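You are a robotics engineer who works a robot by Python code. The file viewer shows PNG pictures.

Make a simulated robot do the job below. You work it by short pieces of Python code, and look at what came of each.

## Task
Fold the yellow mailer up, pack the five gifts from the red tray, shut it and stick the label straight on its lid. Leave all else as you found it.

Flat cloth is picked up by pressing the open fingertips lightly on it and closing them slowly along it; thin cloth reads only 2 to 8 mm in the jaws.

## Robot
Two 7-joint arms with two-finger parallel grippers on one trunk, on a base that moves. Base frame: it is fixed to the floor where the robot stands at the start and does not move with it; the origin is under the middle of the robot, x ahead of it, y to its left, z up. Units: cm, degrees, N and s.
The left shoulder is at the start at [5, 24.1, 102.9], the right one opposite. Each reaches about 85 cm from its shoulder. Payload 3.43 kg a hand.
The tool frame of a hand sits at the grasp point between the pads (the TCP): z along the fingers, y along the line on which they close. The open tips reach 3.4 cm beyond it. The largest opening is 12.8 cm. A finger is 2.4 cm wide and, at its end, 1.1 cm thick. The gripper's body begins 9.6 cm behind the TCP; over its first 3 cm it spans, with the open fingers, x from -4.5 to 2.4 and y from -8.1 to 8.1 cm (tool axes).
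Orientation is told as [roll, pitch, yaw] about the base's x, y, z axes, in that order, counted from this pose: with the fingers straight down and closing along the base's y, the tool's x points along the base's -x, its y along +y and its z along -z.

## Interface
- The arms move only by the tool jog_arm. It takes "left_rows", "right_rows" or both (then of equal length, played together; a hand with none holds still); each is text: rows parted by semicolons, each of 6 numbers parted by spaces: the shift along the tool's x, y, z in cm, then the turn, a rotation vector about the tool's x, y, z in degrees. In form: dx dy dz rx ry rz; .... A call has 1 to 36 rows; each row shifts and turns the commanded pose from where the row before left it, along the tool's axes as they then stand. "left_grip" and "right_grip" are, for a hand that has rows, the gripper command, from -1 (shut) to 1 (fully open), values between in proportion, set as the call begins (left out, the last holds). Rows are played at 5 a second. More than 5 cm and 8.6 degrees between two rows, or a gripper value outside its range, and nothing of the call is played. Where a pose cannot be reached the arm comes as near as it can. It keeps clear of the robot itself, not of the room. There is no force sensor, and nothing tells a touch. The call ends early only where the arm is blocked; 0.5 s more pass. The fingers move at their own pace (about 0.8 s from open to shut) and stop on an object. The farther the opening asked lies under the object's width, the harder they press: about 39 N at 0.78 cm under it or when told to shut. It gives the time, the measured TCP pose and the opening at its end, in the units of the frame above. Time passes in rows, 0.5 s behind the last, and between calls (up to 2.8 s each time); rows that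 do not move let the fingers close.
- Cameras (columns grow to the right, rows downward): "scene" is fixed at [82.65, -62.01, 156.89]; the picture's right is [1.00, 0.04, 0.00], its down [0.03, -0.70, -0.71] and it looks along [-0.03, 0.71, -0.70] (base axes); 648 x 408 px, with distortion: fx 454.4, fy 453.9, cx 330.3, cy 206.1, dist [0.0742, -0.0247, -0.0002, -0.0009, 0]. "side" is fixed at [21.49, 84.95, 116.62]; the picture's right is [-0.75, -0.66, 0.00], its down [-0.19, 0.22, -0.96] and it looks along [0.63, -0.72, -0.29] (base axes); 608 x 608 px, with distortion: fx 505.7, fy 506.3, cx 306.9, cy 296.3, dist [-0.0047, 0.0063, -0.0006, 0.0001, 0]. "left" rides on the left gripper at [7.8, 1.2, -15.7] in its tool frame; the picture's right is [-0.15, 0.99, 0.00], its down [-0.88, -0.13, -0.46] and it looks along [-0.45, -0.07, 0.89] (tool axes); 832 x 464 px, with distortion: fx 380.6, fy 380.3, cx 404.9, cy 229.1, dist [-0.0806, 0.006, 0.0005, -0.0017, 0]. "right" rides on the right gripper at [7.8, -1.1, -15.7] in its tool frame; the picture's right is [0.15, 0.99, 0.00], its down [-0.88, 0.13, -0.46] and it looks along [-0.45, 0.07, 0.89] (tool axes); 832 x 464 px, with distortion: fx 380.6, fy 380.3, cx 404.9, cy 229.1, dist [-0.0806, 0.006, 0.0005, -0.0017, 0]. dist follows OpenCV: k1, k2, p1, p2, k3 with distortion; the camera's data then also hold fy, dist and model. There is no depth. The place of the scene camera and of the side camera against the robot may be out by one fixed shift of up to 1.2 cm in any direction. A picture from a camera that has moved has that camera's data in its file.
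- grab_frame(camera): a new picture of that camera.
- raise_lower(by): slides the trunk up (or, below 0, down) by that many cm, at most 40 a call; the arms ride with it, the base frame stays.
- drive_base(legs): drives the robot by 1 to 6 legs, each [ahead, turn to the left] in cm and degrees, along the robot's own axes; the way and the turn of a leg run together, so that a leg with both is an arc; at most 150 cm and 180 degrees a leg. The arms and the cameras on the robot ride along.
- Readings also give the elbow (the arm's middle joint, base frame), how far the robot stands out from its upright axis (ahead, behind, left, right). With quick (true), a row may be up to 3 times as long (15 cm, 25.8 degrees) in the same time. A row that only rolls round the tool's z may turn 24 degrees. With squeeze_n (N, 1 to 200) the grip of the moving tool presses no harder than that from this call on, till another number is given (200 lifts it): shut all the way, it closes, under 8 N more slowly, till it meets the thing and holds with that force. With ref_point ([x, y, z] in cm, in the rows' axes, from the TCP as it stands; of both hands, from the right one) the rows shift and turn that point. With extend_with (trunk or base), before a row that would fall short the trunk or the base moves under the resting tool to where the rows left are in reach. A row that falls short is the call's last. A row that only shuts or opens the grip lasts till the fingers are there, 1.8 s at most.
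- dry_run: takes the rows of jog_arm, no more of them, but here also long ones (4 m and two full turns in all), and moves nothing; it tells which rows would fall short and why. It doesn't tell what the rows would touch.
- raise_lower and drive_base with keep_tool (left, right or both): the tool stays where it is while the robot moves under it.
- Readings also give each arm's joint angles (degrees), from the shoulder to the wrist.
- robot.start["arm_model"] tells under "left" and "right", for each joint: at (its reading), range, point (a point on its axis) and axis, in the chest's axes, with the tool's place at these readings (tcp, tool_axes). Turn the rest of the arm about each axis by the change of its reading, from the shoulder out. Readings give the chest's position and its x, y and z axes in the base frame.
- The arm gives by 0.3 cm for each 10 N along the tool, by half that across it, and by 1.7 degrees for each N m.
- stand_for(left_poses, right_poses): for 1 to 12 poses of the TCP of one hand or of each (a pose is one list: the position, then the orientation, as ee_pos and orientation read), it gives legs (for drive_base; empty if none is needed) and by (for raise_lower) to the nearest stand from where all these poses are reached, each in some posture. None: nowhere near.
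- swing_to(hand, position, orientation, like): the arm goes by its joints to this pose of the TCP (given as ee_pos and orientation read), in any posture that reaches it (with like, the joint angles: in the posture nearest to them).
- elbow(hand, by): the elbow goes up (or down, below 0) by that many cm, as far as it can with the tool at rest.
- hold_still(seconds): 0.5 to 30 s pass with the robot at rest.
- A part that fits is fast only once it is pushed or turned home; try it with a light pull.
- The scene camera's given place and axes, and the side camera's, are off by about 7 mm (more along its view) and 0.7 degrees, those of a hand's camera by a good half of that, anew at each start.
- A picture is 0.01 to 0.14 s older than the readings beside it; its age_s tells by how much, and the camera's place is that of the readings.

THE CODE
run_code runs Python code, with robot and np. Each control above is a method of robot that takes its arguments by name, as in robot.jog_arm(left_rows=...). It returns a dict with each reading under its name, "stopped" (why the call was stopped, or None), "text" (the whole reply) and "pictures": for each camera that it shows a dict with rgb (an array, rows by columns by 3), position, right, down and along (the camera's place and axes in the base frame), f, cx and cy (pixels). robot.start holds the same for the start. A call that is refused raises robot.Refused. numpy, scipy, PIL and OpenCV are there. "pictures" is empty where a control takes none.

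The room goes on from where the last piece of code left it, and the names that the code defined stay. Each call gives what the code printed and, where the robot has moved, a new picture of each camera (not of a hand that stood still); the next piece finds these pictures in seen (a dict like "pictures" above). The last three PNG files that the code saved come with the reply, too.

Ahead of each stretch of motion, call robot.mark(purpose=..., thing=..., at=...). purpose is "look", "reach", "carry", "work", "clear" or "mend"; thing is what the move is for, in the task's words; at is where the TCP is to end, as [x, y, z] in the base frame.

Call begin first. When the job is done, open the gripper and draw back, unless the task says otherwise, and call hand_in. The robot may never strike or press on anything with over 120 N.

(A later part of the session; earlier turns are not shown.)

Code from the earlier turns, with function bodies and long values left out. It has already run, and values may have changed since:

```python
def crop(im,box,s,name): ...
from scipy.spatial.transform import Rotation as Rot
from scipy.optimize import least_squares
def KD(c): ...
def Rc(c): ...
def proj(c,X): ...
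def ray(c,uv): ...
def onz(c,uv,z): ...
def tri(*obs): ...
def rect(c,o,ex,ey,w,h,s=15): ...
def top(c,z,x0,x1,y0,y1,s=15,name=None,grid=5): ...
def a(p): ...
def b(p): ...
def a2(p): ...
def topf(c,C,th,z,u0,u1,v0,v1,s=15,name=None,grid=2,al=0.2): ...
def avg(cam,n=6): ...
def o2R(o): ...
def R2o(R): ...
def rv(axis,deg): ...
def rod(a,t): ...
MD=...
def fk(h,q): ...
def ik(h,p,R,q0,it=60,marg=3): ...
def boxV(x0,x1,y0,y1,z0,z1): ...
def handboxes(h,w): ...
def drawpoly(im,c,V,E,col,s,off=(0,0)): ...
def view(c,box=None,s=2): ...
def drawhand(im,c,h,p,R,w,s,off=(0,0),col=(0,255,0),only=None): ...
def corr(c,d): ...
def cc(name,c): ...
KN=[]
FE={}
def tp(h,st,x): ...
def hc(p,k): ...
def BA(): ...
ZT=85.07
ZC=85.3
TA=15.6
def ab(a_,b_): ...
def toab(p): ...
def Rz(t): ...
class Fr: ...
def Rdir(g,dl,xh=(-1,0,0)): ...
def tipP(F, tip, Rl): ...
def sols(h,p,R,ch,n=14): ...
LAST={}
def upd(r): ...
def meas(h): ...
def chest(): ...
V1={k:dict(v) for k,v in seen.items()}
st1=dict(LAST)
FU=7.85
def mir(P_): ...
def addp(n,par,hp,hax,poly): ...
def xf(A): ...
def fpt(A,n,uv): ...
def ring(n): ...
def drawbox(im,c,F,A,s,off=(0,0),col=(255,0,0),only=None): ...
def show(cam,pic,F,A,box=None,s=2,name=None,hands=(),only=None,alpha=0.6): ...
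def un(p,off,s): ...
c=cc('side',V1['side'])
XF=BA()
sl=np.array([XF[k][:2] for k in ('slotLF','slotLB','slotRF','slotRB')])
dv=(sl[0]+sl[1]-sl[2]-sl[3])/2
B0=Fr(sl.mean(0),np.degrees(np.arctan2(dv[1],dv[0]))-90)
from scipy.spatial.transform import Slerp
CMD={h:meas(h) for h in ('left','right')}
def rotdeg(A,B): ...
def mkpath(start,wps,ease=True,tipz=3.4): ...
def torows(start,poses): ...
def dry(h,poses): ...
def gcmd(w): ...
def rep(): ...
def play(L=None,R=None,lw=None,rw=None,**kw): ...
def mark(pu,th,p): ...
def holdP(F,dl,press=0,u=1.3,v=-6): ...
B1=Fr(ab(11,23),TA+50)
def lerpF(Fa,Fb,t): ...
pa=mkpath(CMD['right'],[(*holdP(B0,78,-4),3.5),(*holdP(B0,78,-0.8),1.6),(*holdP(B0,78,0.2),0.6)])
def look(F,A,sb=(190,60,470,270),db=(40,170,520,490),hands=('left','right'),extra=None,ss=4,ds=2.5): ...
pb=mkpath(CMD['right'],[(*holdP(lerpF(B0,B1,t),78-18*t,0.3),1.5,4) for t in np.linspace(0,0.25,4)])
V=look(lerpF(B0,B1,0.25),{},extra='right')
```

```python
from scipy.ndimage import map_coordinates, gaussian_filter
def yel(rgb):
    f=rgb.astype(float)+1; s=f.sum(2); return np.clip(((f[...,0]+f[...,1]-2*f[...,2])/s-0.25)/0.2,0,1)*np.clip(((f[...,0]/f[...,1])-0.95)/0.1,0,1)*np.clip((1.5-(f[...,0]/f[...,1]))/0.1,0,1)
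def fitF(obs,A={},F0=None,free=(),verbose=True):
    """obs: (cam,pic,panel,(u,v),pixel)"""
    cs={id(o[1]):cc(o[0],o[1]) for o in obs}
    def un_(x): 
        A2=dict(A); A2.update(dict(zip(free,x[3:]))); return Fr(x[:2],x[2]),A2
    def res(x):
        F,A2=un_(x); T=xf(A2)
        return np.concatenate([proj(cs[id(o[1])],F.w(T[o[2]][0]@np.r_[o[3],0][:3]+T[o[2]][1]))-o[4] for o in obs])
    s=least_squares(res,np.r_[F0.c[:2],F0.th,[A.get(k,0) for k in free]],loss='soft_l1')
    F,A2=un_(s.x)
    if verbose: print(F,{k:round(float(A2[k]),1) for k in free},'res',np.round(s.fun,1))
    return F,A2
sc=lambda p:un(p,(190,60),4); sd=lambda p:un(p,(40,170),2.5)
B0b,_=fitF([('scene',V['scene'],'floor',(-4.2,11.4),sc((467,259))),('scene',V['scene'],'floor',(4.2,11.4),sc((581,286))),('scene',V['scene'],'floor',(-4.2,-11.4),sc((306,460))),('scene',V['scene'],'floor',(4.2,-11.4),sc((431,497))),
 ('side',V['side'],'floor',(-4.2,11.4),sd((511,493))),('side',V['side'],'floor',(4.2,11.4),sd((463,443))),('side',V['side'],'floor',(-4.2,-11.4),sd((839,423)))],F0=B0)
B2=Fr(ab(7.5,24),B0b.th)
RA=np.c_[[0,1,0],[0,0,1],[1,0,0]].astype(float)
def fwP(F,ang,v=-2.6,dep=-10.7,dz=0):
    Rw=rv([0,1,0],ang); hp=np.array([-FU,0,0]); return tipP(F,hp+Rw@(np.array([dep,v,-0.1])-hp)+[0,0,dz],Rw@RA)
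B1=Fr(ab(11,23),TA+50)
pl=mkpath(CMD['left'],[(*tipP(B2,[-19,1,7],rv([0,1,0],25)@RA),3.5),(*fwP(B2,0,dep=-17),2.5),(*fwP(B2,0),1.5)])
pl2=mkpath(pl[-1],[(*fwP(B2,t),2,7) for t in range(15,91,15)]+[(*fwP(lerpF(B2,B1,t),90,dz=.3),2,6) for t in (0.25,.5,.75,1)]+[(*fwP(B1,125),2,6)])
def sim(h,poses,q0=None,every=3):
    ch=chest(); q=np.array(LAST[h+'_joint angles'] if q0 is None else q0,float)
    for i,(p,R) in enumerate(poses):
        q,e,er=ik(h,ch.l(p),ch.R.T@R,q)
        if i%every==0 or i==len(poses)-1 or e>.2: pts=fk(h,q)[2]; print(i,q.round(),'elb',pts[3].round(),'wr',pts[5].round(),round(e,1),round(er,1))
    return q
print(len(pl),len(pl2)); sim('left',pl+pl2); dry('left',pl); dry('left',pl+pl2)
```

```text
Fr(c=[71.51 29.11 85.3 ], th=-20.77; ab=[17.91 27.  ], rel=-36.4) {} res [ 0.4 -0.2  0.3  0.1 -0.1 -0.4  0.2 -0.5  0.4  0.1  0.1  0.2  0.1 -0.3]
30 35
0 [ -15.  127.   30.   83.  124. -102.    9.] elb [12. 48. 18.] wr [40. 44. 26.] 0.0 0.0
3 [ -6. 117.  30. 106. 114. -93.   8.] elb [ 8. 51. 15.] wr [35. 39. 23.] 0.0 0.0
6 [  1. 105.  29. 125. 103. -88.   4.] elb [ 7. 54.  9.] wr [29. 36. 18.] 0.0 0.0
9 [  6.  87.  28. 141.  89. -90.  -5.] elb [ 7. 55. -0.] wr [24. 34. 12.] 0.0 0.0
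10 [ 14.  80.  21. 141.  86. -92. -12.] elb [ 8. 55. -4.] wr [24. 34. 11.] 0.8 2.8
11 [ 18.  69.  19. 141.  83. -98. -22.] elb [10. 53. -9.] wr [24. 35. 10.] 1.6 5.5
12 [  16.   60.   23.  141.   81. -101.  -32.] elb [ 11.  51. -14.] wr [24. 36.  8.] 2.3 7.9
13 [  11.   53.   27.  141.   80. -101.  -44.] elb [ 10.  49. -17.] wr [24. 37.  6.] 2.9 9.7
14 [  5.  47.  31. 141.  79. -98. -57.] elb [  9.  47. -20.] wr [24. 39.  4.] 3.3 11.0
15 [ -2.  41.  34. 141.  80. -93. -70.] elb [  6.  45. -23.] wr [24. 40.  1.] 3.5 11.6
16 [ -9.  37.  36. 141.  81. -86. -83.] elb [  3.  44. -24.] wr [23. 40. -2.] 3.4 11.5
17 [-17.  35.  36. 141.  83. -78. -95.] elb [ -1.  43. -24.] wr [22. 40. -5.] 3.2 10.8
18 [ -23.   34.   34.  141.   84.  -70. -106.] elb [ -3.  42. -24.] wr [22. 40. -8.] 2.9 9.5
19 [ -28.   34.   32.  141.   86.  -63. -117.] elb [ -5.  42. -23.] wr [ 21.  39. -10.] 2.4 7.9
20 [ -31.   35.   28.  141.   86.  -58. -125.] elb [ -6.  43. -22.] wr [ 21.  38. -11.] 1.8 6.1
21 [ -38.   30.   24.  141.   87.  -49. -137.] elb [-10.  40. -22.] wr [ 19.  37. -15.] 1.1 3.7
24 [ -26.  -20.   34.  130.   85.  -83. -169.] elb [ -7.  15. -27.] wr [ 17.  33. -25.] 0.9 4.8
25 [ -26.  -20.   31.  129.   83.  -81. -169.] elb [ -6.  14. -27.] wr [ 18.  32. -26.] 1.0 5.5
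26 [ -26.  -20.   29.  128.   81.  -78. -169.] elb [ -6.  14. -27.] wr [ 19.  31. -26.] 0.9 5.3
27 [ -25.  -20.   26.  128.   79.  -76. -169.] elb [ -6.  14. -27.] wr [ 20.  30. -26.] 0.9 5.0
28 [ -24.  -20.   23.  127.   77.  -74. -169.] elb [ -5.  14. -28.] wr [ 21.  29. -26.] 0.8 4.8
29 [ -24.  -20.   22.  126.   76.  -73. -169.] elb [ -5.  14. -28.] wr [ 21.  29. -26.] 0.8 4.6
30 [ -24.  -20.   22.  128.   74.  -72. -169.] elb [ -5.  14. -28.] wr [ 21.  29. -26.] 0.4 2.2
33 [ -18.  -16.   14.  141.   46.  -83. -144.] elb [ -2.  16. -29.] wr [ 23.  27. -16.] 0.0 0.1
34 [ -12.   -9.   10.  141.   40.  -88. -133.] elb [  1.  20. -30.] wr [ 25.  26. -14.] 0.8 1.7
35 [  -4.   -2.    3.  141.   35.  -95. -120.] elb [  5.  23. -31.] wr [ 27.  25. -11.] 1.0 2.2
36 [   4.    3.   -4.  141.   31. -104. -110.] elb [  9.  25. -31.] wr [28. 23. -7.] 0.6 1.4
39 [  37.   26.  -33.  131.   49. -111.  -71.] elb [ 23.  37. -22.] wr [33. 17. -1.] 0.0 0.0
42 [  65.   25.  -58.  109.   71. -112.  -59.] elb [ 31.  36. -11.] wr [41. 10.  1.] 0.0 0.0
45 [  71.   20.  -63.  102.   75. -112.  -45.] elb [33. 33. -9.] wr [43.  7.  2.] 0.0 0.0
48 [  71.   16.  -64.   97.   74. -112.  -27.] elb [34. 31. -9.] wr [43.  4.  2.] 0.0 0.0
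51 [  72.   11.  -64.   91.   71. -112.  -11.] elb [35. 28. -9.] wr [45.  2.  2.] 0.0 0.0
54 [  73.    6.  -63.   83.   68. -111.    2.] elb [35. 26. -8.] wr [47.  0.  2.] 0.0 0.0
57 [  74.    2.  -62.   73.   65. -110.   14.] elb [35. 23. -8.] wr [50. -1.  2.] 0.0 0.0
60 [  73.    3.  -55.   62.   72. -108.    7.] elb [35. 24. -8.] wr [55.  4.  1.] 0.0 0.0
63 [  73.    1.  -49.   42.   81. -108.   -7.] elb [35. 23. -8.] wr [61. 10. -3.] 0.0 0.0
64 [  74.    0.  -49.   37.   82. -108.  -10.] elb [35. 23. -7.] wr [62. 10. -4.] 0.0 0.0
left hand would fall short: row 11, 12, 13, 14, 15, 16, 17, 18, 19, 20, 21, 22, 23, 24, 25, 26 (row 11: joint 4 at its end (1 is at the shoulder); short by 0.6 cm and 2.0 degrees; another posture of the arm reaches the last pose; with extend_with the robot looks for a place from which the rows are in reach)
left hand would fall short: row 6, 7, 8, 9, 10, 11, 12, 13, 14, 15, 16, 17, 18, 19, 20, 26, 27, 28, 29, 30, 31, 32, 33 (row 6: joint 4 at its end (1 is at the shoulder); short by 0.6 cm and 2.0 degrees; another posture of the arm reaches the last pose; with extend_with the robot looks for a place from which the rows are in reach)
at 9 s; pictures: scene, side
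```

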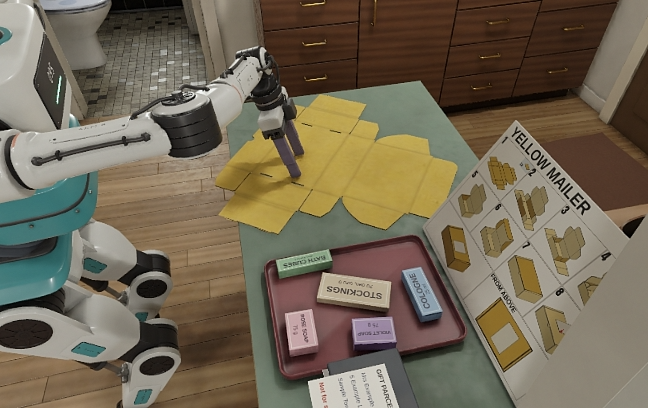

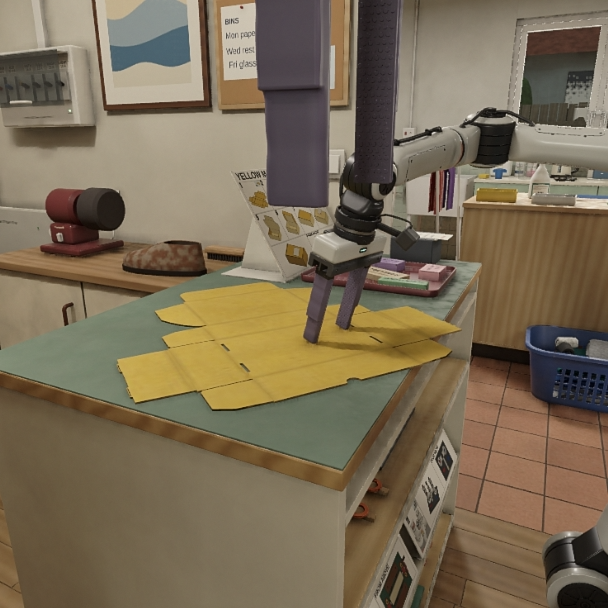

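```python
RB=np.c_[[0,-1,0],[0,0,-1],[1,0,0]].astype(float)
def fwP(F,ang,v=-3.5,dep=-10.9,dz=0,g=30,back=0,Rb=RB):
    Rw=rv([0,1,0],ang); hp=np.array([-FU,0,0]); Rl=Rz(-g)@Rb
    return tipP(F,hp+Rw@(np.array([dep,v,-0.1])-back*Rl[:,2]-hp)+[0,0,dz],Rw@Rl)
def byw(h,wl,R): ch=chest(); return ch.w(wl)+23.6*R[:,2],R
def slerp(A,B,t): return Slerp([0,1],Rot.from_matrix([A,B]))(t).as_matrix()
B2=Fr(ab(7.5,25),B0b.th)
for Rb,nm in ((RB,'B'),(RA,'A')):
  for g in (30,):
    pre=fwP(B2,0,g=g,back=7,Rb=Rb); w0=chest().l(CMD['left'][0]-23.6*CMD['left'][1][:,2]); w1=chest().l(pre[0]-23.6*pre[1][:,2])
    wps=[(*byw('left',w0+(w1-w0)*t+np.array([4,4,0])*np.sin(np.pi*t),slerp(CMD['left'][1],pre[1],t)),3.5,7.5) for t in np.linspace(0,1,7)[1:]]
    pl=mkpath(CMD['left'],wps+[(*fwP(B2,0,g=g,Rb=Rb),1.5)])
    pl2=mkpath(pl[-1],[(*fwP(B2,t,g=g,Rb=Rb),2,7) for t in range(15,91,15)]+[(*fwP(lerpF(B2,B1,t),90,dz=.3,g=g,Rb=Rb),2,6) for t in (0.25,.5,.75,1)]+[(*fwP(B1,125,g=g,Rb=Rb),2,6)])
    print(nm,g,len(pl),len(pl2)); sim('left',pl+pl2,every=5); dry('left',pl); dry('left',pl+pl2)
```

```text
B 30 20 35
0 [ -18.  127.   30.   80.  126. -102.   11.] elb [13. 48. 18.] wr [41. 45. 26.] 0.0 0.0
5 [-27. 108.  29.  97. 134. -76.  16.] elb [11. 53.  9.] wr [41. 47.  9.] 0.0 0.0
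10 [-63.  97.  38. 108. 161. -45. -13.] elb [10. 55.  1.] wr [ 35.  45. -12.] 0.3 1.3
11 [-63.  93.  35. 115. 161. -39. -15.] elb [ 8. 55. -0.] wr [ 32.  44. -14.] 1.5 6.5
12 [-63.  88.  32. 120. 161. -35. -17.] elb [ 6. 55. -1.] wr [ 29.  43. -15.] 2.9 11.3
15 [ -9.  58. -23. 104. 156. -50. -26.] elb [  4.  50. -17.] wr [ 30.  39. -28.] 0.0 0.0
20 [  0.  56. -32. 108. 150. -40. -17.] elb [  7.  49. -18.] wr [ 32.  35. -27.] 0.0 0.0
25 [ 46.  69. -65. 121. 112. -37.  59.] elb [15. 52. -8.] wr [ 36.  31. -12.] 0.0 0.0
30 [ 71.  48. -72. 106. 105. -74.  96.] elb [26. 46. -7.] wr [45. 23. -3.] 0.0 0.0
35 [ 78.  36. -76.  94. 107. -83. 118.] elb [31. 41. -5.] wr [49. 17. -2.] 0.0 0.0
40 [ 79.  38. -79. 105.  95. -69. 155.] elb [30. 42. -5.] wr [44. 15. -2.] 0.0 0.0
45 [  39.    2.  -28.  108.   38. -110.  169.] elb [ 26.  24. -23.] wr [42. 10. -2.] 0.0 0.0
49 [  35.  -11.  -16.  102.   22. -112.  169.] elb [ 24.  17. -24.] wr [44. 10. -2.] 0.2 0.9
50 [  36.  -11.  -12.   99.   27. -112.  169.] elb [ 24.  18. -23.] wr [46. 12. -3.] 0.3 1.1
51 [  37.  -11.   -8.   95.   31. -112.  169.] elb [ 25.  18. -23.] wr [48. 14. -4.] 0.4 1.4
52 [  38.  -10.   -5.   91.   36. -112.  169.] elb [ 25.  18. -23.] wr [50. 16. -5.] 0.4 1.5
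53 [  39.  -10.   -1.   86.   40. -112.  169.] elb [ 26.  19. -22.] wr [51. 17. -6.] 0.5 1.5
54 [  40.   -9.    0.   83.   42. -112.  169.] elb [ 26.  19. -22.] wr [52. 18. -7.] 0.5 1.5
left hand would fall short: row 12, 13, 14, 15, 16, 17, 18, 19, 20 (row 12: joint 1, 5 at its end (1 is at the shoulder); short by 2.8 cm and 7.0 degrees; another posture of the arm reaches the last pose; with extend_with the robot looks for a place from which the rows are in reach)
left hand would fall short: row 7, 8, 9, 10, 11, 12, 13, 14, 17, 18, 19, 20, 21, 22, 23, 24, 25, 26, 27, 28 (row 7: joint 1, 5 at its end (1 is at the shoulder); short by 5.4 cm and 14.0 degrees; another posture of the arm reaches the last pose; with extend_with the robot looks for a place from which the rows are in reach)
A 30 29 35
0 [ -18.  127.   31.   80.  123. -100.    7.] elb [13. 48. 18.] wr [41. 45. 26.] 0.0 0.0
5 [-24. 112.  31.  94. 105. -66. -13.] elb [12. 52. 11.] wr [41. 46. 14.] 0.0 0.0
10 [-37. 101.  32. 103. 101. -31. -42.] elb [10. 54.  4.] wr [39. 47.  1.] 0.0 0.0
15 [ -63.   95.   45.  110.  161.  -12. -136.] elb [ 9. 55.  1.] wr [36. 45. -9.] 0.7 4.1
16 [ -63.   92.   44.  113.  161.  -13. -144.] elb [ 8. 55. -0.] wr [ 34.  44. -10.] 1.4 7.4
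17 [ -63.   90.   43.  116.  161.  -15. -151.] elb [ 7. 55. -1.] wr [ 33.  43. -10.] 2.0 10.5
20 [ -14.   50.    1.  106.  136.  -48. -169.] elb [  2.  48. -20.] wr [ 32.  43. -23.] 0.0 0.0
23 [  -1.   -5.   37.  104.   90. -110. -169.] elb [  6.  23. -31.] wr [ 29.  41. -28.] 0.2 1.0
24 [  -4.   -3.   32.  105.   91. -105. -169.] elb [  5.  23. -31.] wr [ 30.  39. -28.] 0.2 1.2
25 [  -5.   -2.   28.  105.   92. -100. -169.] elb [  4.  24. -31.] wr [ 30.  38. -28.] 0.2 1.4
26 [  -6.   -1.   24.  106.   92.  -96. -169.] elb [  3.  24. -31.] wr [ 31.  37. -28.] 0.2 1.5
30 [  -6.    3.   17.  113.   86.  -90. -157.] elb [  4.  27. -31.] wr [ 32.  34. -24.] 0.0 0.0
35 [  13.   14.    3.  120.   70. -105. -111.] elb [ 14.  32. -29.] wr [ 37.  30. -10.] 0.0 0.0
40 [  46.   23.  -30.  100.   80. -112.  -79.] elb [ 27.  35. -19.] wr [47. 21. -2.] 0.0 0.0
45 [  53.   24.  -40.   97.   83. -105.  -53.] elb [ 29.  35. -16.] wr [48. 17. -2.] 0.0 0.0
50 [ 50.  22. -41. 106.  69. -97. -22.] elb [ 28.  34. -18.] wr [43. 14. -2.] 0.0 0.0
55 [ 50.  15. -45. 107.  50. -97.   8.] elb [ 29.  31. -18.] wr [41.  9. -2.] 0.0 0.0
60 [ 47.  14. -34.  95.  61. -94.  10.] elb [ 28.  30. -19.] wr [48. 14. -3.] 0.0 0.0
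63 [ 46.  13. -28.  84.  71. -93.   5.] elb [ 28.  30. -20.] wr [52. 18. -7.] 0.0 0.0
left hand would fall short: row 16, 17, 18, 19, 20, 21, 22, 23, 24, 25, 26, 27, 28 (row 16: joint 1, 5 at its end (1 is at the shoulder); short by 2.2 cm and 7.0 degrees; another posture of the arm reaches the last pose; with extend_with the robot looks for a place from which the rows are in reach)
left hand would fall short: row 8, 9, 10, 11, 12, 13, 14, 15, 16, 17, 18, 21, 22, 23, 24, 25, 26, 27, 28, 29, 30, 31, 32 (row 8: joint 1, 5 at its end (1 is at the shoulder); short by 2.1 cm and 7.0 degrees; another posture of the arm reaches the last pose; with extend_with the robot looks for a place from which the rows are in reach)
at 9 s; pictures: scene, side
```

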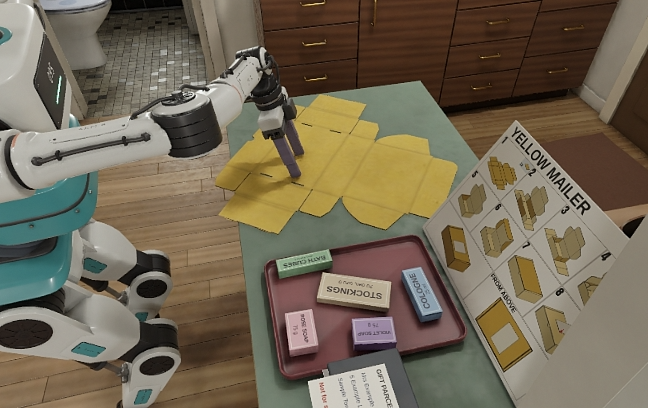

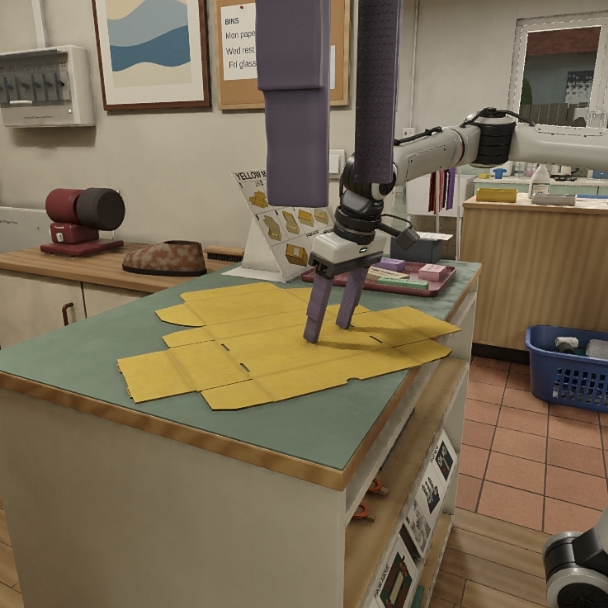

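```python
def wrap(q): return (np.asarray(q)+180)%360-180
def ikfree(h,p,R,q,extra=None,it=40):
    q=np.array(q,float)
    for _ in range(it):
        P_,R_,pts,axs=fk(h,q); e=np.r_[(p-P_)/20,Rot.from_matrix(R@R_.T).as_rotvec()]
        if np.linalg.norm(e)<1e-3: break
        J=np.vstack([np.cross(axs,P_-pts).T/20,axs.T]); dq=np.degrees(J.T@np.linalg.solve(J@J.T+1e-3*np.eye(6),e)); q+=dq*min(1,20/abs(dq).max())
    return q,np.linalg.norm(e)
def family(h,pose,q0,ch=None,n=45,step=6):
    ch=ch or chest(); p=ch.l(pose[0]); R=ch.R.T@pose[1]; q,e=ikfree(h,p,R,q0,it=100); out=[]
    if e>.01: return out
    for sg in (1,-1):
        qq=q.copy(); prev=None; L=[]
        for i in range(n):
            P_,R_,pts,axs=fk(h,qq); J=np.vstack([np.cross(axs,P_-pts).T/20,axs.T]); nv=np.linalg.svd(J)[2][-1]
            if prev is None: nv=nv*sg*np.sign(nv[2])
            elif nv@prev<0: nv=-nv
            prev=nv; qq,e=ikfree(h,p,R,qq+step*nv); L.append(qq.copy())
        out=L[::-1]+[q] if sg==1 else out+L
    lo,hi=MD[h]['rng'].T
    return [(wrap(x),min((wrap(x)-lo).min(),(hi-wrap(x)).min()),fk(h,x)[2][3]) for x in out]
for g in (20,30):
  for nm,ps in (('pre',fwP(B2,0,g=g,back=6,Rb=RA)),('grasp',fwP(B2,0,g=g,Rb=RA))):
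    print(g,nm)
    for q,m,el in family('left',ps,[-6,3,17,113,86,-90,-157],n=24)[::3]:
        if m>-25: print('  ',q.round(),round(m),el.round())
```

```text
20 pre
   [  19.  -31.   73.  113.   61. -135.  178.] -20 [ 15.  10. -26.]
   [  11.  -28.   63.  113.   70. -127. -177.] -12 [ 11.  11. -28.]
   [   2.  -23.   53.  113.   77. -119. -174.] -4 [  7.  13. -29.]
   [  -5.  -17.   44.  113.   84. -109. -173.] -1 [  4.  16. -30.]
   [ -12.  -10.   36.  113.   90.  -99. -172.] 0 [  0.  20. -30.]
   [ -17.   -1.   28.  113.   97.  -88. -173.] -1 [ -2.  25. -30.]
   [ -21.    9.   21.  113.  104.  -78. -175.] -3 [ -4.  30. -29.]
   [ -25.   19.   14.  113.  112.  -67. -178.] -6 [ -5.  34. -27.]
   [-27.  28.   8. 113. 121. -58. 177.] -5 [ -5.  39. -25.]
   [-28.  37.   3. 113. 131. -51. 170.] 2 [ -5.  43. -23.]
   [-28.  46.  -3. 113. 142. -45. 162.] 10 [ -3.  46. -20.]
   [-27.  53.  -9. 113. 153. -41. 152.] 11 [ -2.  49. -18.]
   [-24.  59. -16. 113. 165. -38. 143.] -1 [  0.  50. -16.]
   [-20.  65. -23. 113. 176. -37. 133.] -12 [  2.  52. -14.]
20 grasp
   [  36.  -42.   87.  113.   36. -137.  160.] -22 [ 19.   5. -20.]
   [  27.  -41.   77.  113.   45. -133.  167.] -18 [ 17.   5. -22.]
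   [  19.  -39.   67.  113.   54. -127.  173.] -16 [ 14.   6. -24.]
   [  10.  -35.   57.  113.   62. -121.  178.] -12 [ 11.   8. -26.]
   [   3.  -30.   46.  113.   69. -113. -178.] -7 [  8.  10. -28.]
   [  -4.  -23.   37.  113.   76. -104. -175.] -3 [  4.  13. -29.]
   [ -10.  -15.   28.  113.   83.  -94. -173.] -1 [  2.  17. -30.]
   [ -14.   -5.   20.  113.   89.  -83. -172.] 0 [ -1.  22. -30.]
   [ -17.    5.   13.  113.   96.  -73. -173.] -1 [ -2.  27. -30.]
   [ -19.   15.    6.  113.  104.  -62. -175.] -3 [ -3.  32. -29.]
   [ -20.   25.   -0.  113.  112.  -52. -178.] -6 [ -3.  37. -27.]
   [-19.  34.  -7. 113. 122. -44. 176.] -4 [ -2.  41. -25.]
   [-17.  42. -14. 113. 133. -38. 169.] 3 [ -0.  44. -23.]
   [-14.  48. -20. 113. 144. -33. 160.] 12 [  2.  47. -21.]
   [-11.  53. -27. 113. 156. -30. 150.] 8 [  3.  48. -19.]
   [ -7.  57. -34. 113. 168. -28. 140.] -4 [  5.  50. -18.]
30 pre
   [  24.  -25.   70.  103.   58. -140.  179.] -25 [ 17.  13. -26.]
   [  16.  -21.   60.  103.   68. -133. -176.] -18 [ 14.  14. -28.]
   [   9.  -17.   51.  103.   77. -125. -173.] -10 [ 11.  17. -30.]
   [   2.  -10.   42.  103.   85. -115. -171.] 0 [  8.  20. -31.]
   [  -4.   -3.   33.  103.   92. -105. -171.] 1 [  5.  24. -31.]
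   [  -8.    6.   25.  103.  100.  -95. -172.] 0 [  2.  28. -31.]
   [ -12.   15.   18.  103.  108.  -85. -174.] -2 [  1.  33. -29.]
   [ -15.   25.   11.  103.  116.  -76. -178.] -6 [ -0.  37. -28.]
   [-16.  34.   3. 103. 125. -67. 177.] -5 [ -0.  42. -25.]
   [-16.  43.  -4. 103. 135. -60. 170.] 2 [  1.  45. -22.]
   [-14.  51. -12. 103. 145. -55. 163.] 9 [  2.  48. -20.]
   [-11.  58. -20. 103. 156. -51. 155.] 8 [  4.  50. -17.]
   [ -6.  64. -30. 103. 166. -49. 147.] -2 [  5.  51. -15.]
   [  2.  68. -41. 103. 174. -48. 140.] -10 [  7.  52. -13.]
30 grasp
   [  30.  -35.   74.  105.   42. -138.  168.] -23 [ 19.   8. -23.]
   [  23.  -33.   65.  105.   52. -133.  175.] -18 [ 16.   9. -25.]
   [  15.  -29.   55.  105.   61. -127. -180.] -12 [ 13.  11. -27.]
   [   8.  -23.   45.  105.   70. -119. -176.] -4 [ 11.  13. -29.]
   [   2.  -17.   36.  105.   78. -110. -173.] -1 [  8.  16. -30.]
   [  -3.   -8.   27.  105.   85. -100. -171.] 1 [  5.  20. -31.]
   [  -7.    1.   19.  105.   93.  -90. -171.] 1 [  3.  25. -31.]
   [ -10.   10.   11.  105.  101.  -80. -172.] 0 [  2.  30. -30.]
   [ -11.   20.    4.  105.  109.  -70. -175.] -3 [  1.  35. -29.]
   [ -11.   30.   -4.  105.  118.  -61. -179.] -7 [  2.  39. -27.]
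   [ -9.  38. -12. 105. 127. -54. 175.] -3 [  3.  43. -25.]
   [ -7.  46. -20. 105. 138. -48. 168.] 4 [  4.  46. -22.]
   [ -2.  52. -28. 105. 148. -44. 160.] 12 [  6.  48. -20.]
   [  3.  57. -38. 105. 159. -41. 152.] 5 [  8.  49. -18.]
   [ 10.  61. -47. 105. 169. -39. 144.] -5 [  9.  50. -16.]
at 9 s; pictures: none, as the robot has not moved
```

```python
g=28
for nm,ps in (('pre',fwP(B2,15,g=g,back=7,Rb=RA)),('grasp',fwP(B2,15,g=g,Rb=RA))):
    print(g,nm)
    for q,m,el in family('left',ps,[-6,3,17,113,86,-90,-157],n=24)[::3]:
        if m>-5: print('  ',q.round(),round(m),el.round())
pre=fwP(B2,15,g=g,back=7,Rb=RA)
fam=family('left',pre,[-6,3,17,113,86,-90,-157],n=24); qpre=max([f for f in fam if f[0][6]<0],key=lambda f:f[1])[0]; print(qpre)
P_=lambda F,tip,gm,dl:tipP(F,tip,Rdir(gm,dl))
pl=mkpath(pre,[(*fwP(B2,15,g=g,Rb=RA),1.5)]+[(*fwP(B2,t,g=g,Rb=RA),2,7) for t in range(30,91,15)]+[(*fwP(lerpF(B2,B1,t),90,dz=.3,g=g,Rb=RA),2,6) for t in (0.25,.5,.75,1)]+[(*fwP(B1,125,g=g,Rb=RA),2,6),(*fwP(B1,90,g=g,Rb=RA),2,6),
 (*P_(B1,[-12,16,9],50,55),3),(*P_(B1,[-10,17,3],50,55),2),(*P_(B1,[-3,11,3],80,55),2),(*P_(B1,[10,24,10],90,35),3),(*P_(B1,[24,22,-1.5],90,3),3),(*P_(B1,[24,9.5,-1.5],90,3),3),(*P_(B1,[13,9,4],90,15),3),(*P_(B1,[6,9,6],90,25),3),(*P_(B1,[10,17,3],90,45),3),(*P_(B1,[3,11,3],90,50),3),(*P_(B1,[0,30,4],90,50),3),(*P_(B1,[0,25,-3],90,50),3),(*P_(B1,[0,13,11],90,70),3),(*P_(B1,[0,8,9],90,90),3),(*P_(B1,[0,11.7,1.5],90,90),3)])
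print(len(pl)); sim('left',pl,qpre,every=6);
```

```text
28 pre
   [   4.   -8.   39.  118.   78. -117. -151.] -2 [  8.  21. -31.]
   [  -3.    1.   32.  118.   85. -107. -149.] 8 [  5.  26. -31.]
   [  -8.   10.   26.  118.   92.  -95. -149.] 20 [  3.  30. -30.]
   [ -12.   20.   20.  118.   98.  -84. -150.] 22 [  1.  35. -29.]
   [ -16.   31.   15.  118.  105.  -73. -152.] 20 [ -0.  40. -26.]
   [ -19.   41.    9.  118.  113.  -63. -156.] 16 [ -1.  45. -23.]
   [ -20.   51.    4.  118.  122.  -54. -162.] 10 [  0.  48. -19.]
   [ -21.   60.   -1.  118.  132.  -46. -169.] 3 [  1.  51. -15.]
   [-15.  74. -15. 118. 153. -37. 173.] -1 [ 4. 54. -9.]
   [ -8.  79. -25. 118. 162. -35. 166.] 2 [ 6. 54. -7.]
28 grasp
   [   8.  -23.   39.  117.   60. -119. -160.] -4 [ 10.  13. -29.]
   [   2.  -15.   30.  117.   68. -110. -155.] 5 [  8.  17. -30.]
   [  -3.   -6.   23.  117.   75. -100. -152.] 15 [  5.  22. -31.]
   [  -6.    4.   16.  117.   82.  -90. -150.] 22 [  4.  27. -31.]
   [  -9.   15.    9.  117.   88.  -79. -149.] 23 [  2.  32. -30.]
   [ -10.   25.    3.  117.   95.  -68. -149.] 23 [  2.  38. -28.]
   [ -10.   36.   -4.  117.  102.  -57. -151.] 21 [  3.  42. -25.]
   [  -8.   46.  -11.  117.  110.  -47. -154.] 18 [  4.  46. -22.]
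   [  -4.   54.  -20.  117.  119.  -39. -160.] 12 [  5.  49. -19.]
   [   1.   60.  -28.  117.  128.  -33. -166.] 6 [  7.  51. -16.]
   [   7.   65.  -38.  117.  138.  -29. -174.] -2 [  8.  52. -14.]
[  -9.42   13.43   23.89  117.6    93.8   -91.69 -149.37]
115
0 [  -9.   13.   23.  118.   93.  -91. -149.] elb [  2.  32. -30.] wr [ 29.  39. -20.] 0.0 0.0
6 [  -1.   13.    9.  122.   76.  -90. -131.] elb [  6.  31. -30.] wr [ 33.  32. -16.] 0.0 0.0
12 [  36.   21.  -20.  109.   74. -112.  -84.] elb [ 24.  35. -22.] wr [43. 23. -3.] 0.0 0.0
18 [  55.   24.  -42.   97.   83. -106.  -54.] elb [ 29.  35. -15.] wr [48. 16. -1.] 0.0 0.0
24 [ 52.  21. -43. 106.  67. -98. -15.] elb [ 29.  34. -17.] wr [43. 13. -1.] 0.0 0.0
30 [ 53.  13. -46. 103.  48. -98.  16.] elb [ 30.  30. -17.] wr [43.  8. -1.] 0.0 0.0
36 [ 48.  14. -31.  85.  70. -94.   6.] elb [ 29.  30. -19.] wr [52. 17. -5.] 0.0 0.0
42 [ 51.  14. -47. 108.  45. -99.  23.] elb [ 30.  30. -18.] wr [40.  7. -1.] 0.0 0.0
48 [  47.   20.  -50.  134.   37. -112.   76.] elb [ 28.  33. -19.] wr [29. 10.  0.] 0.0 0.0
51 [  67.   27.  -66.  141.   49. -111.  118.] elb [ 31.  36. -11.] wr [24. 10.  2.] 0.4 1.3
52 [  75.   26.  -71.  141.   56. -111.  132.] elb [33. 36. -7.] wr [24.  9.  2.] 1.0 3.0
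53 [  82.   25.  -75.  141.   62. -111.  145.] elb [34. 36. -4.] wr [23.  8.  3.] 1.4 4.5
54 [  87.   23.  -78.  141.   68. -112.  157.] elb [34. 35. -1.] wr [22.  8.  4.] 1.8 5.8
55 [  88.   23.  -80.  141.   69. -112.  162.] elb [34. 34. -1.] wr [22.  7.  3.] 2.1 6.8
56 [  85.   25.  -82.  141.   64. -111.  161.] elb [34. 35. -2.] wr [23.  8.  1.] 2.3 7.4
57 [  82.   26.  -85.  141.   59. -110.  159.] elb [33. 36. -4.] wr [23.  8. -1.] 2.5 7.8
58 [  78.   30.  -85.  141.   54. -107.  155.] elb [32. 38. -6.] wr [24.  9. -2.] 2.5 7.6
59 [ 75.  39. -81. 141.  53. -99. 146.] elb [30. 42. -6.] wr [26. 12. -2.] 2.0 5.9
60 [ 72.  46. -77. 141.  53. -89. 138.] elb [27. 45. -7.] wr [27. 16. -2.] 1.3 3.5
61 [ 69.  53. -75. 141.  52. -81. 133.] elb [24. 48. -7.] wr [28. 18. -3.] 0.3 0.7
66 [ 63.  88. -69. 135.  80. -41.  95.] elb [ 8. 55. -1.] wr [30. 34. -3.] 0.0 0.0
72 [ 122.   97. -144.  104.  161.  -32.   -3.] elb [ 4. 55. -3.] wr [ 32.  52. -13.] 0.6 2.5
73 [ 122.   96. -144.  103.  161.  -30.   -4.] elb [ 4. 55. -3.] wr [ 32.  52. -14.] 2.4 9.5
74 [ 121.   96. -144.  102.  161.  -28.   -3.] elb [ 4. 55. -2.] wr [ 32.  53. -14.] 4.2 16.6
75 [ 120.   94. -144.  100.  161.  -26.   -2.] elb [ 5. 55. -2.] wr [ 32.  53. -14.] 6.0 23.9
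78 [ 22.  49. -27.  61. 155. -53. -18.] elb [ 15.  47. -19.] wr [ 43.  52. -28.] 0.0 0.0
84 [ 33.  71. -53. 107. 138. -14.  18.] elb [12. 53. -9.] wr [ 38.  39. -16.] 0.0 0.0
90 [ 100.   78. -113.  121.   89.  -35.   85.] elb [13. 54.  1.] wr [36. 36. -6.] 0.0 0.0
96 [ 104.   93. -114.  139.   82.  -44.   91.] elb [ 5. 55. -1.] wr [27. 35. -4.] 0.0 0.0
98 [ 100.  108. -108.  141.   94.  -48.   72.] elb [-3. 54. -2.] wr [23. 39. -4.] 0.5 1.6
99 [  94.  112. -105.  141.   97.  -47.   66.] elb [-5. 54. -1.] wr [22. 40. -4.] 0.6 2.1
100 [  89.  106. -107.  141.   88.  -40.   74.] elb [-2. 54. -1.] wr [23. 39. -7.] 0.3 1.1
102 [  88.   95. -112.  139.   70.  -36.   93.] elb [ 4. 55. -1.] wr [25. 35. -9.] 0.0 0.0
108 [108.  52. -95. 117.  98. -75. 110.] elb [25. 47.  6.] wr [39. 21.  8.] 0.0 0.0
114 [ 101.   35. -104.  101.   98.  -81.  109.] elb [31. 40.  5.] wr [46. 14.  0.] 0.0 0.0
at 9 s; pictures: none, as the robot has not moved
```

```python
d=B2.c-B0b.c
pb=mkpath(CMD['right'],[(CMD['right'][0]+d,CMD['right'][1],1.3)])
mark('carry','yellow mailer',pb[-1][0])
r=play(R=pb)
V=look(B2,{},sb=(150,70,450,280),db=(80,200,560,520))
```

```text
["right joints allow a turn about the tool's z of: [60.0, -280.0]"]
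left meas [ 38.06  62.9  116.85] dev [ 0.11 -0.03 -0.03] rot [0. 0. 0.] w 12.8 q [ -17.  128.   30.   79.  125. -104.    9.] elb [9.81, 55.4, 132.16]
right meas [59.63 22.72 88.96] dev [0.23 0.04 0.39] rot [ 0.01 -0.7   0.01] w 7.31 q [  98.    9. -103.   95.   81.  -82.  108.] elb [58.9, -6.07, 117.72]
t 11.6 chest z 113.6
at 12 s; pictures: scene, right, side, c1.png, c2.png
```

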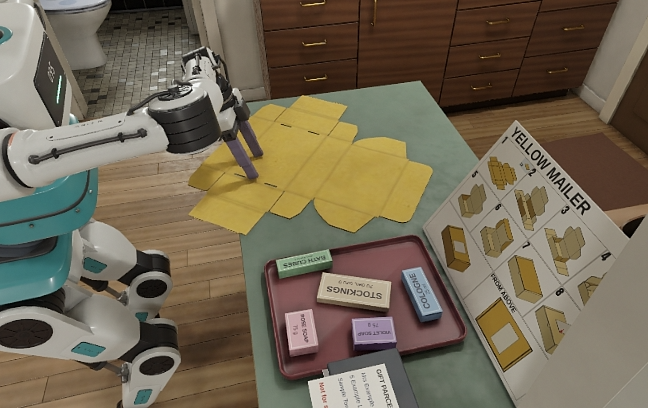

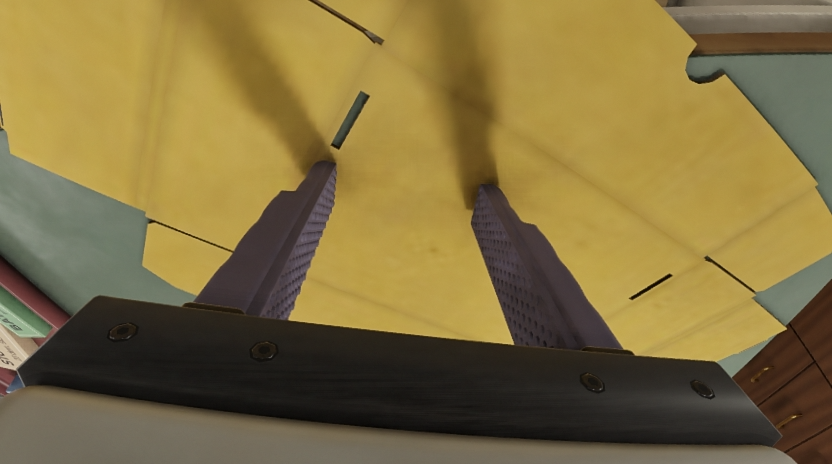

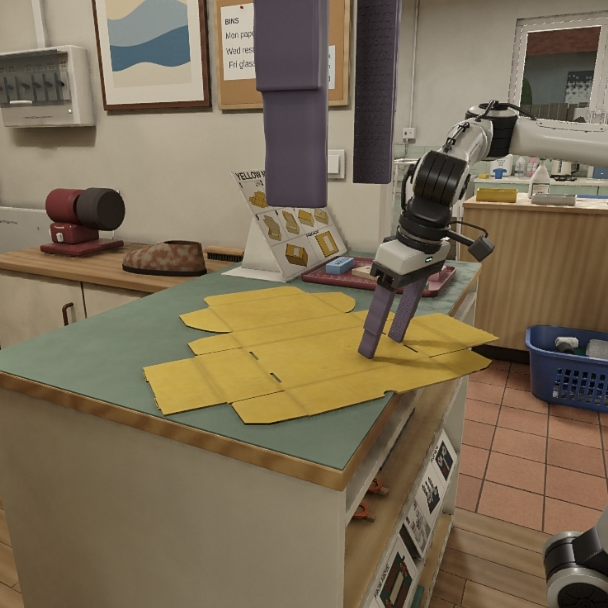

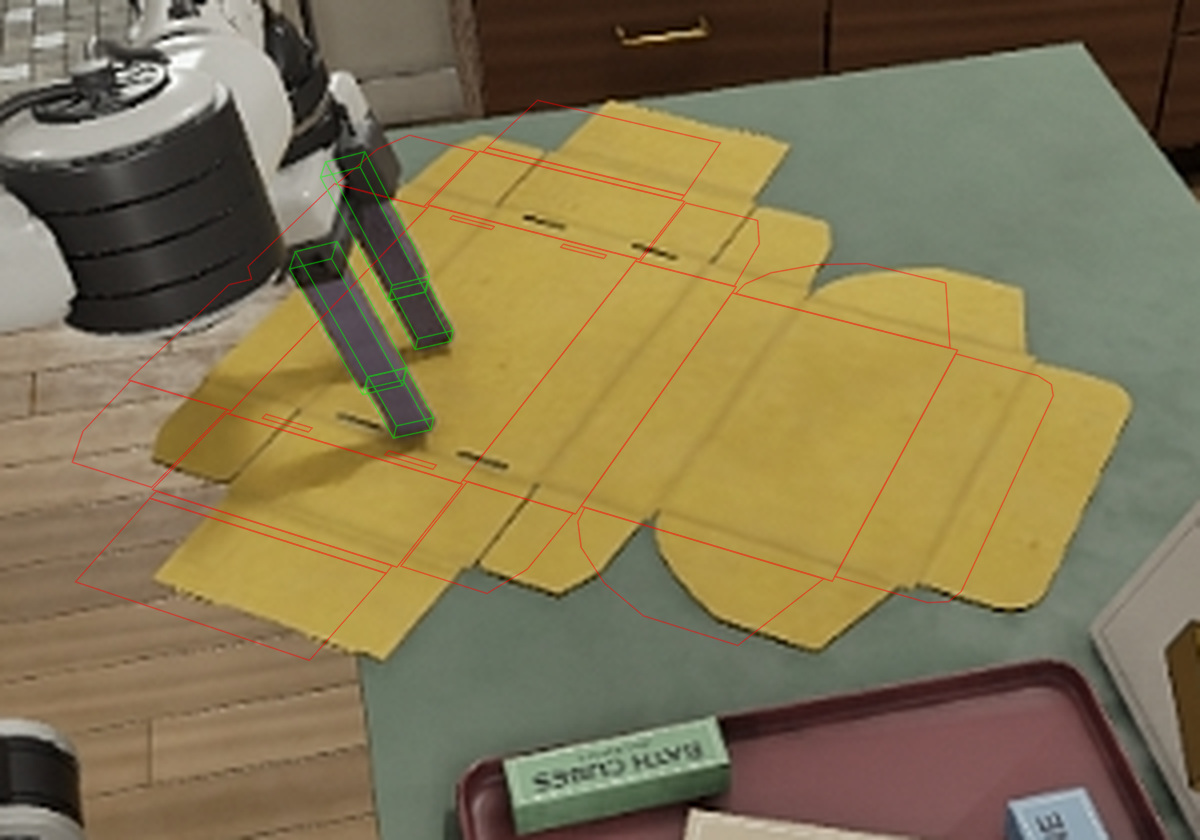

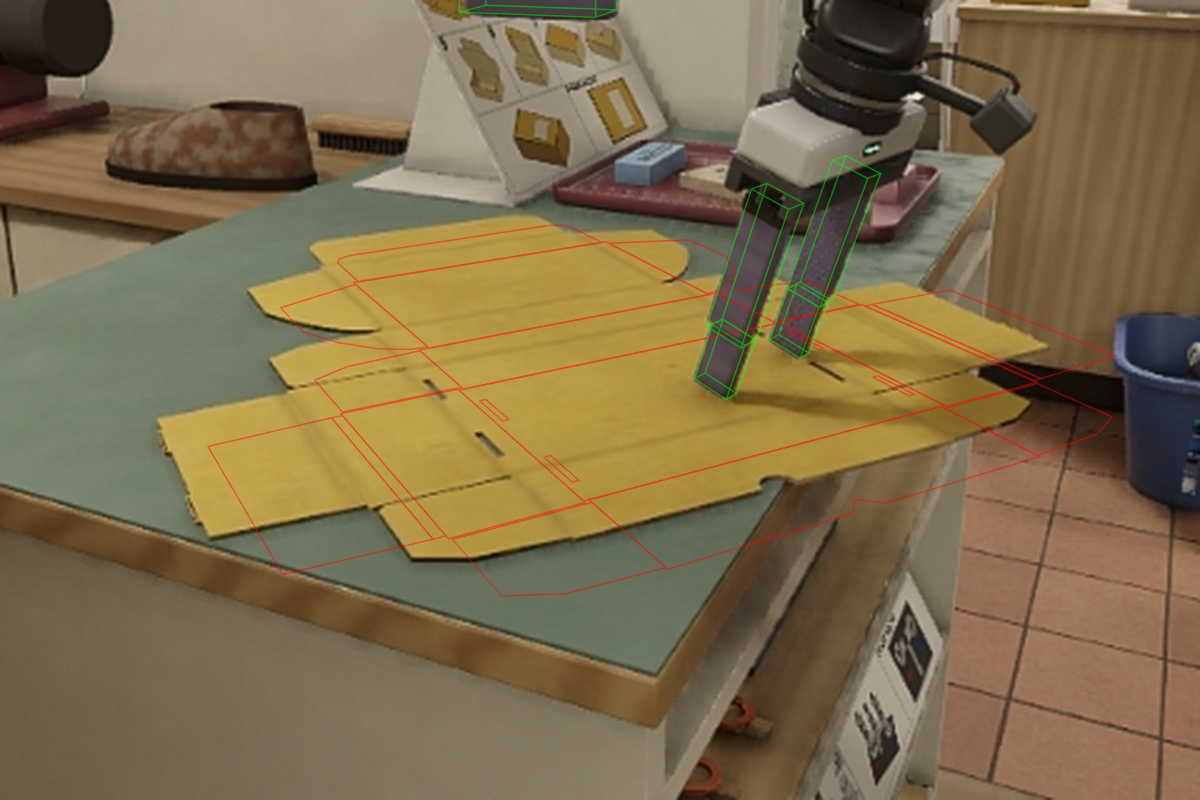

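```python
sc=lambda p:un(p,(150,70),4); sd=lambda p:un(p,(80,200),2.5)
B2,_=fitF([('scene',V['scene'],'floor',(-4.2,11.4),sc((544,222))),('scene',V['scene'],'floor',(4.2,11.4),sc((654,251))),('scene',V['scene'],'floor',(4.2,-11.4),sc((482,460))),('scene',V['scene'],'floor',(-7.35,-27.1),sc((153,579))),
 ('side',V['side'],'floor',(-4.2,11.4),sd((488,443))),('side',V['side'],'floor',(4.2,11.4),sd((434,389))),('side',V['side'],'floor',(-4.2,-11.4),sd((827,371)))],F0=B0)
FW=dict(g=28,Rb=RA,v=-9.3,dep=-11.6)
gr=fwP(B2,15,**FW); pre=fwP(B2,15,back=7,**FW)
def corners(h,pose,w,keys=None): return {k:boxV(*b_)@pose[1].T+pose[0] for k,b_ in handboxes(h,w).items() if not keys or k in keys}
for k,Vv in corners('left',gr,5.5).items():
    low=Vv[Vv[:,2]<ZT+.5]
    print(k,'max a of low corners',toab(low)[:,0].max().round(1) if len(low) else None,'zmin',(Vv[:,2].min()-ZC).round(1))
fam=family('left',pre,qpre,n=24); qpre=max([f for f in fam if f[0][6]<0],key=lambda f:f[1])[0]; print(qpre)
B1=Fr(ab(14,22),TA+50)
pl=mkpath(pre,[(*gr,1.5)]+[(*fwP(B2,t,**FW),2,7) for t in range(30,91,15)]+[(*fwP(lerpF(B2,B1,t),90,dz=.3,**FW),2,6) for t in (0.25,.5,.75,1)]+[(*fwP(B1,125,**FW),2,6)])
sim('left',pl,qpre,every=4);
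# joint-space swing preview
q0=np.array(LAST['left_joint angles']); ch=chest()
for t in np.linspace(0,1,9):
    p,R,pts,_=fk('left',q0+(qpre-q0)*t); print(round(t,2),toab(ch.w(p+3.4*R[:,2])),ch.w(p+3.4*R[:,2])[2].round(1))
```

```text
Fr(c=[65.51 28.55 85.3 ], th=-22.25; ab=[11.98 25.93], rel=-37.8) {} res [ 0.1 -0.2  0.4  0.1  0.3 -0.4 -0.1 -1.3  0.6  0.2  0.4 -0.1 -0.4 -0.5]
tipp max a of low corners None zmin 3.4
finp max a of low corners None zmin 4.3
tipm max a of low corners -2.3 zmin -3.0
finm max a of low corners -3.7 zmin -2.6
body max a of low corners -6.9 zmin -2.5
plug max a of low corners None zmin 2.6
flange max a of low corners None zmin 1.2
wrist max a of low corners None zmin 1.7
cam max a of low corners None zmin 2.6
[ -12.9    28.02    7.34  120.73   98.7   -69.98 -148.42]
0 [ -12.   28.    6.  121.   98.  -69. -148.] elb [  1.  39. -27.] wr [ 30.  35. -20.] 0.0 0.0
4 [  -7.   23.   -4.  119.   88.  -65. -145.] elb [  3.  36. -29.] wr [ 32.  29. -21.] 0.0 0.0
8 [  16.   28.  -16.  123.   74.  -82. -103.] elb [ 14.  38. -26.] wr [ 36.  25. -10.] 0.0 0.0
12 [  43.   20.  -31.  106.   75. -105.  -79.] elb [ 26.  34. -20.] wr [44. 17. -3.] 0.0 0.0
16 [  60.   14.  -45.   85.   82. -110.  -65.] elb [ 32.  30. -14.] wr [51. 11. -1.] 0.0 0.0
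20 [  58.   12.  -44.   90.   74. -102.  -42.] elb [ 32.  29. -15.] wr [49.  9. -0.] 0.0 0.0
24 [ 57.   9. -45.  90.  62. -96. -20.] elb [ 32.  28. -15.] wr [48.  7. -0.] 0.0 0.0
28 [ 59.   5. -46.  86.  49. -93.   0.] elb [ 32.  26. -15.] wr [48.  5. -0.] 0.0 0.0
32 [ 59.   4. -39.  73.  54. -91.   3.] elb [ 32.  25. -14.] wr [54.  8. -1.] 0.0 0.0
36 [ 61.   2. -29.  53.  68. -91.  -8.] elb [ 33.  25. -13.] wr [60. 14. -6.] 0.0 0.0
0.0 [ -5.32 -14.7 ] 113.3
0.12 [ -6.54 -16.42] 106.3
0.25 [ -7.63 -15.84] 99.2
0.38 [ -8.39 -13.  ] 92.7
0.5 [-8.69 -8.15] 87.4
0.62 [-8.49 -1.75] 83.9
0.75 [-7.8   5.58] 82.7
0.88 [-6.74 13.09] 84.0
1.0 [-5.5  19.96] 87.8
at 12 s; pictures: none, as the robot has not moved
```

```python
def dense(b_,st=0.6):
    gs=[np.linspace(b_[2*i],b_[2*i+1],max(2,int((b_[2*i+1]-b_[2*i])/st)+1)) for i in range(3)]
    G=np.stack(np.meshgrid(*gs,indexing='ij'),-1); m=np.zeros(G.shape[:3],bool); m[[0,-1]]=True; m[:,[0,-1]]=True; m[:,:,[0,-1]]=True
    return G[m]
_hp={}
def hpts(h,w):
    k=(h,round(w,1))
    if k not in _hp: _hp[k]={n:dense(b_,0.4 if n[:3] in('tip','fin') else 0.9) for n,b_ in handboxes(h,w).items()}
    return _hp[k]
def tabclear(h,pose,w):
    best=(99,'')
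    for n,X in hpts(h,w).items():
        X=X@pose[1].T+pose[0]; A_=toab(X); d=np.stack([-A_[:,0],-A_[:,1],X[:,2]-ZT],1)
        dd=np.where((d<0).all(1),d.max(1),np.linalg.norm(np.maximum(d,0),axis=1)).min()
        if dd<best[0]: best=(round(float(dd),1),n)
    return best
pre=fwP(B2,15,back=8,**FW)
fam=family('left',pre,qpre,n=24); qpre=max([f for f in fam if f[0][6]<0],key=lambda f:f[1])[0]
for t in np.linspace(0,1,11):
    p,R,pts,_=fk('left',q0+(qpre-q0)*t); print(round(t,2),tabclear('left',(ch.w(p),ch.R@R),5.5),end='; ')
waitR=tipP(Fr(ab(17,48),TA+25),[0,0,15],Rdir(0,65))
pr=mkpath(CMD['right'],[(CMD['right'][0]+[0,0,3],CMD['right'][1],2),(*waitR,3.5)])
dry('right',pr)
```

```text
0.0 (30.6, 'tipm'); 0.1 (26.9, 'tipm'); 0.2 (23.2, 'tipm'); 0.3 (19.7, 'tipm'); 0.4 (15.6, 'tipp'); 0.5 (10.4, 'tipp'); 0.6 (6.1, 'tipp'); 0.7 (4.7, 'tipp'); 0.8 (4.3, 'tipp'); 0.9 (4.8, 'tipp'); 1.0 (5.4, 'tipm'); every row is in reach
at 12 s; pictures: scene, side
```

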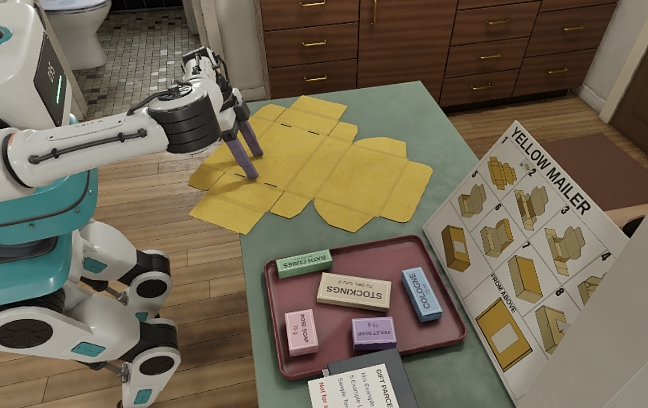

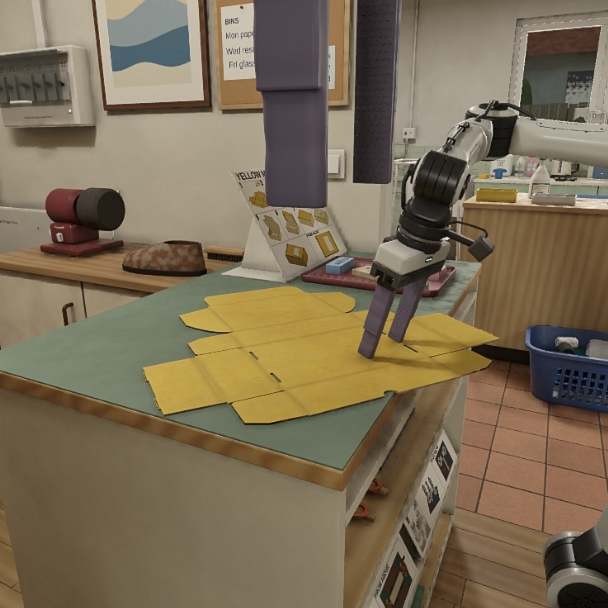

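```python
def swing(h,pose,like=None):
    kw=dict(hand=h,position=[float(x) for x in pose[0]],orientation=[float(x) for x in R2o(pose[1])])
    if like is not None: kw['like']=[float(x) for x in like]
    r=upd(robot.swing_to(**kw)); CMD[h]=pose
    if r['stopped']: print('STOPPED',r['text'])
    rep(); return r
mark('clear','yellow mailer',waitR[0])
play(R=pr,L=[CMD['left']],lw=5.5)
mark('reach','yellow mailer front wall',gr[0])
swing('left',pre,qpre)
V=look(B2,{},sb=(130,70,450,280),db=(80,200,608,520),extra='left')
pl=mkpath(pre,[(*gr,1.5)]+[(*fwP(B2,t,**FW),2,7) for t in range(30,91,15)]+[(*fwP(lerpF(B2,B1,t),90,dz=.3,**FW),2,6) for t in (0.25,.5,.75,1)]+[(*fwP(B1,130,**FW),2,6)])
dry('left',pl)
```

```text
["left joints allow a turn about the tool's z of: [180.0, -170.0]", "right joints allow a turn about the tool's z of: [140.0, -200.0]"]
left meas [ 38.09  62.9  116.82] dev [ 0.14 -0.03 -0.06] rot [0. 0. 0.] w 5.54 q [ -17.  128.   30.   79.  125. -103.    9.] elb [9.88, 55.45, 132.4]
right meas [ 75.04   7.67 103.14] dev [-0.15 -0.03 -0.24] rot [ 0.07 -0.08  0.2 ] w 7.31 q [108.  47. -95.  98.  90. -75.  33.] elb [56.63, -26.89, 120.74]
t 14.1 chest z 113.86
left meas [44.47 32.91 88.83] dev [ 0.09 -0.02  0.05] rot [ 0.05  0.07 -0.18] w 5.54 q [ -15.   46.   -1.  120.  113.  -54. -155.] elb [-0.24, 49.93, 92.61]
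right meas [ 75.03   7.65 103.15] dev [-0.16 -0.05 -0.23] rot [-0.   -0.13  0.06] w 7.31 q [108.  47. -95.  98.  90. -75.  33.] elb [56.63, -26.89, 120.74]
t 17.8 chest z 113.89
every row is in reach
at 18 s; pictures: scene, right, left, side, c1.png, c2.png, c3.png
```

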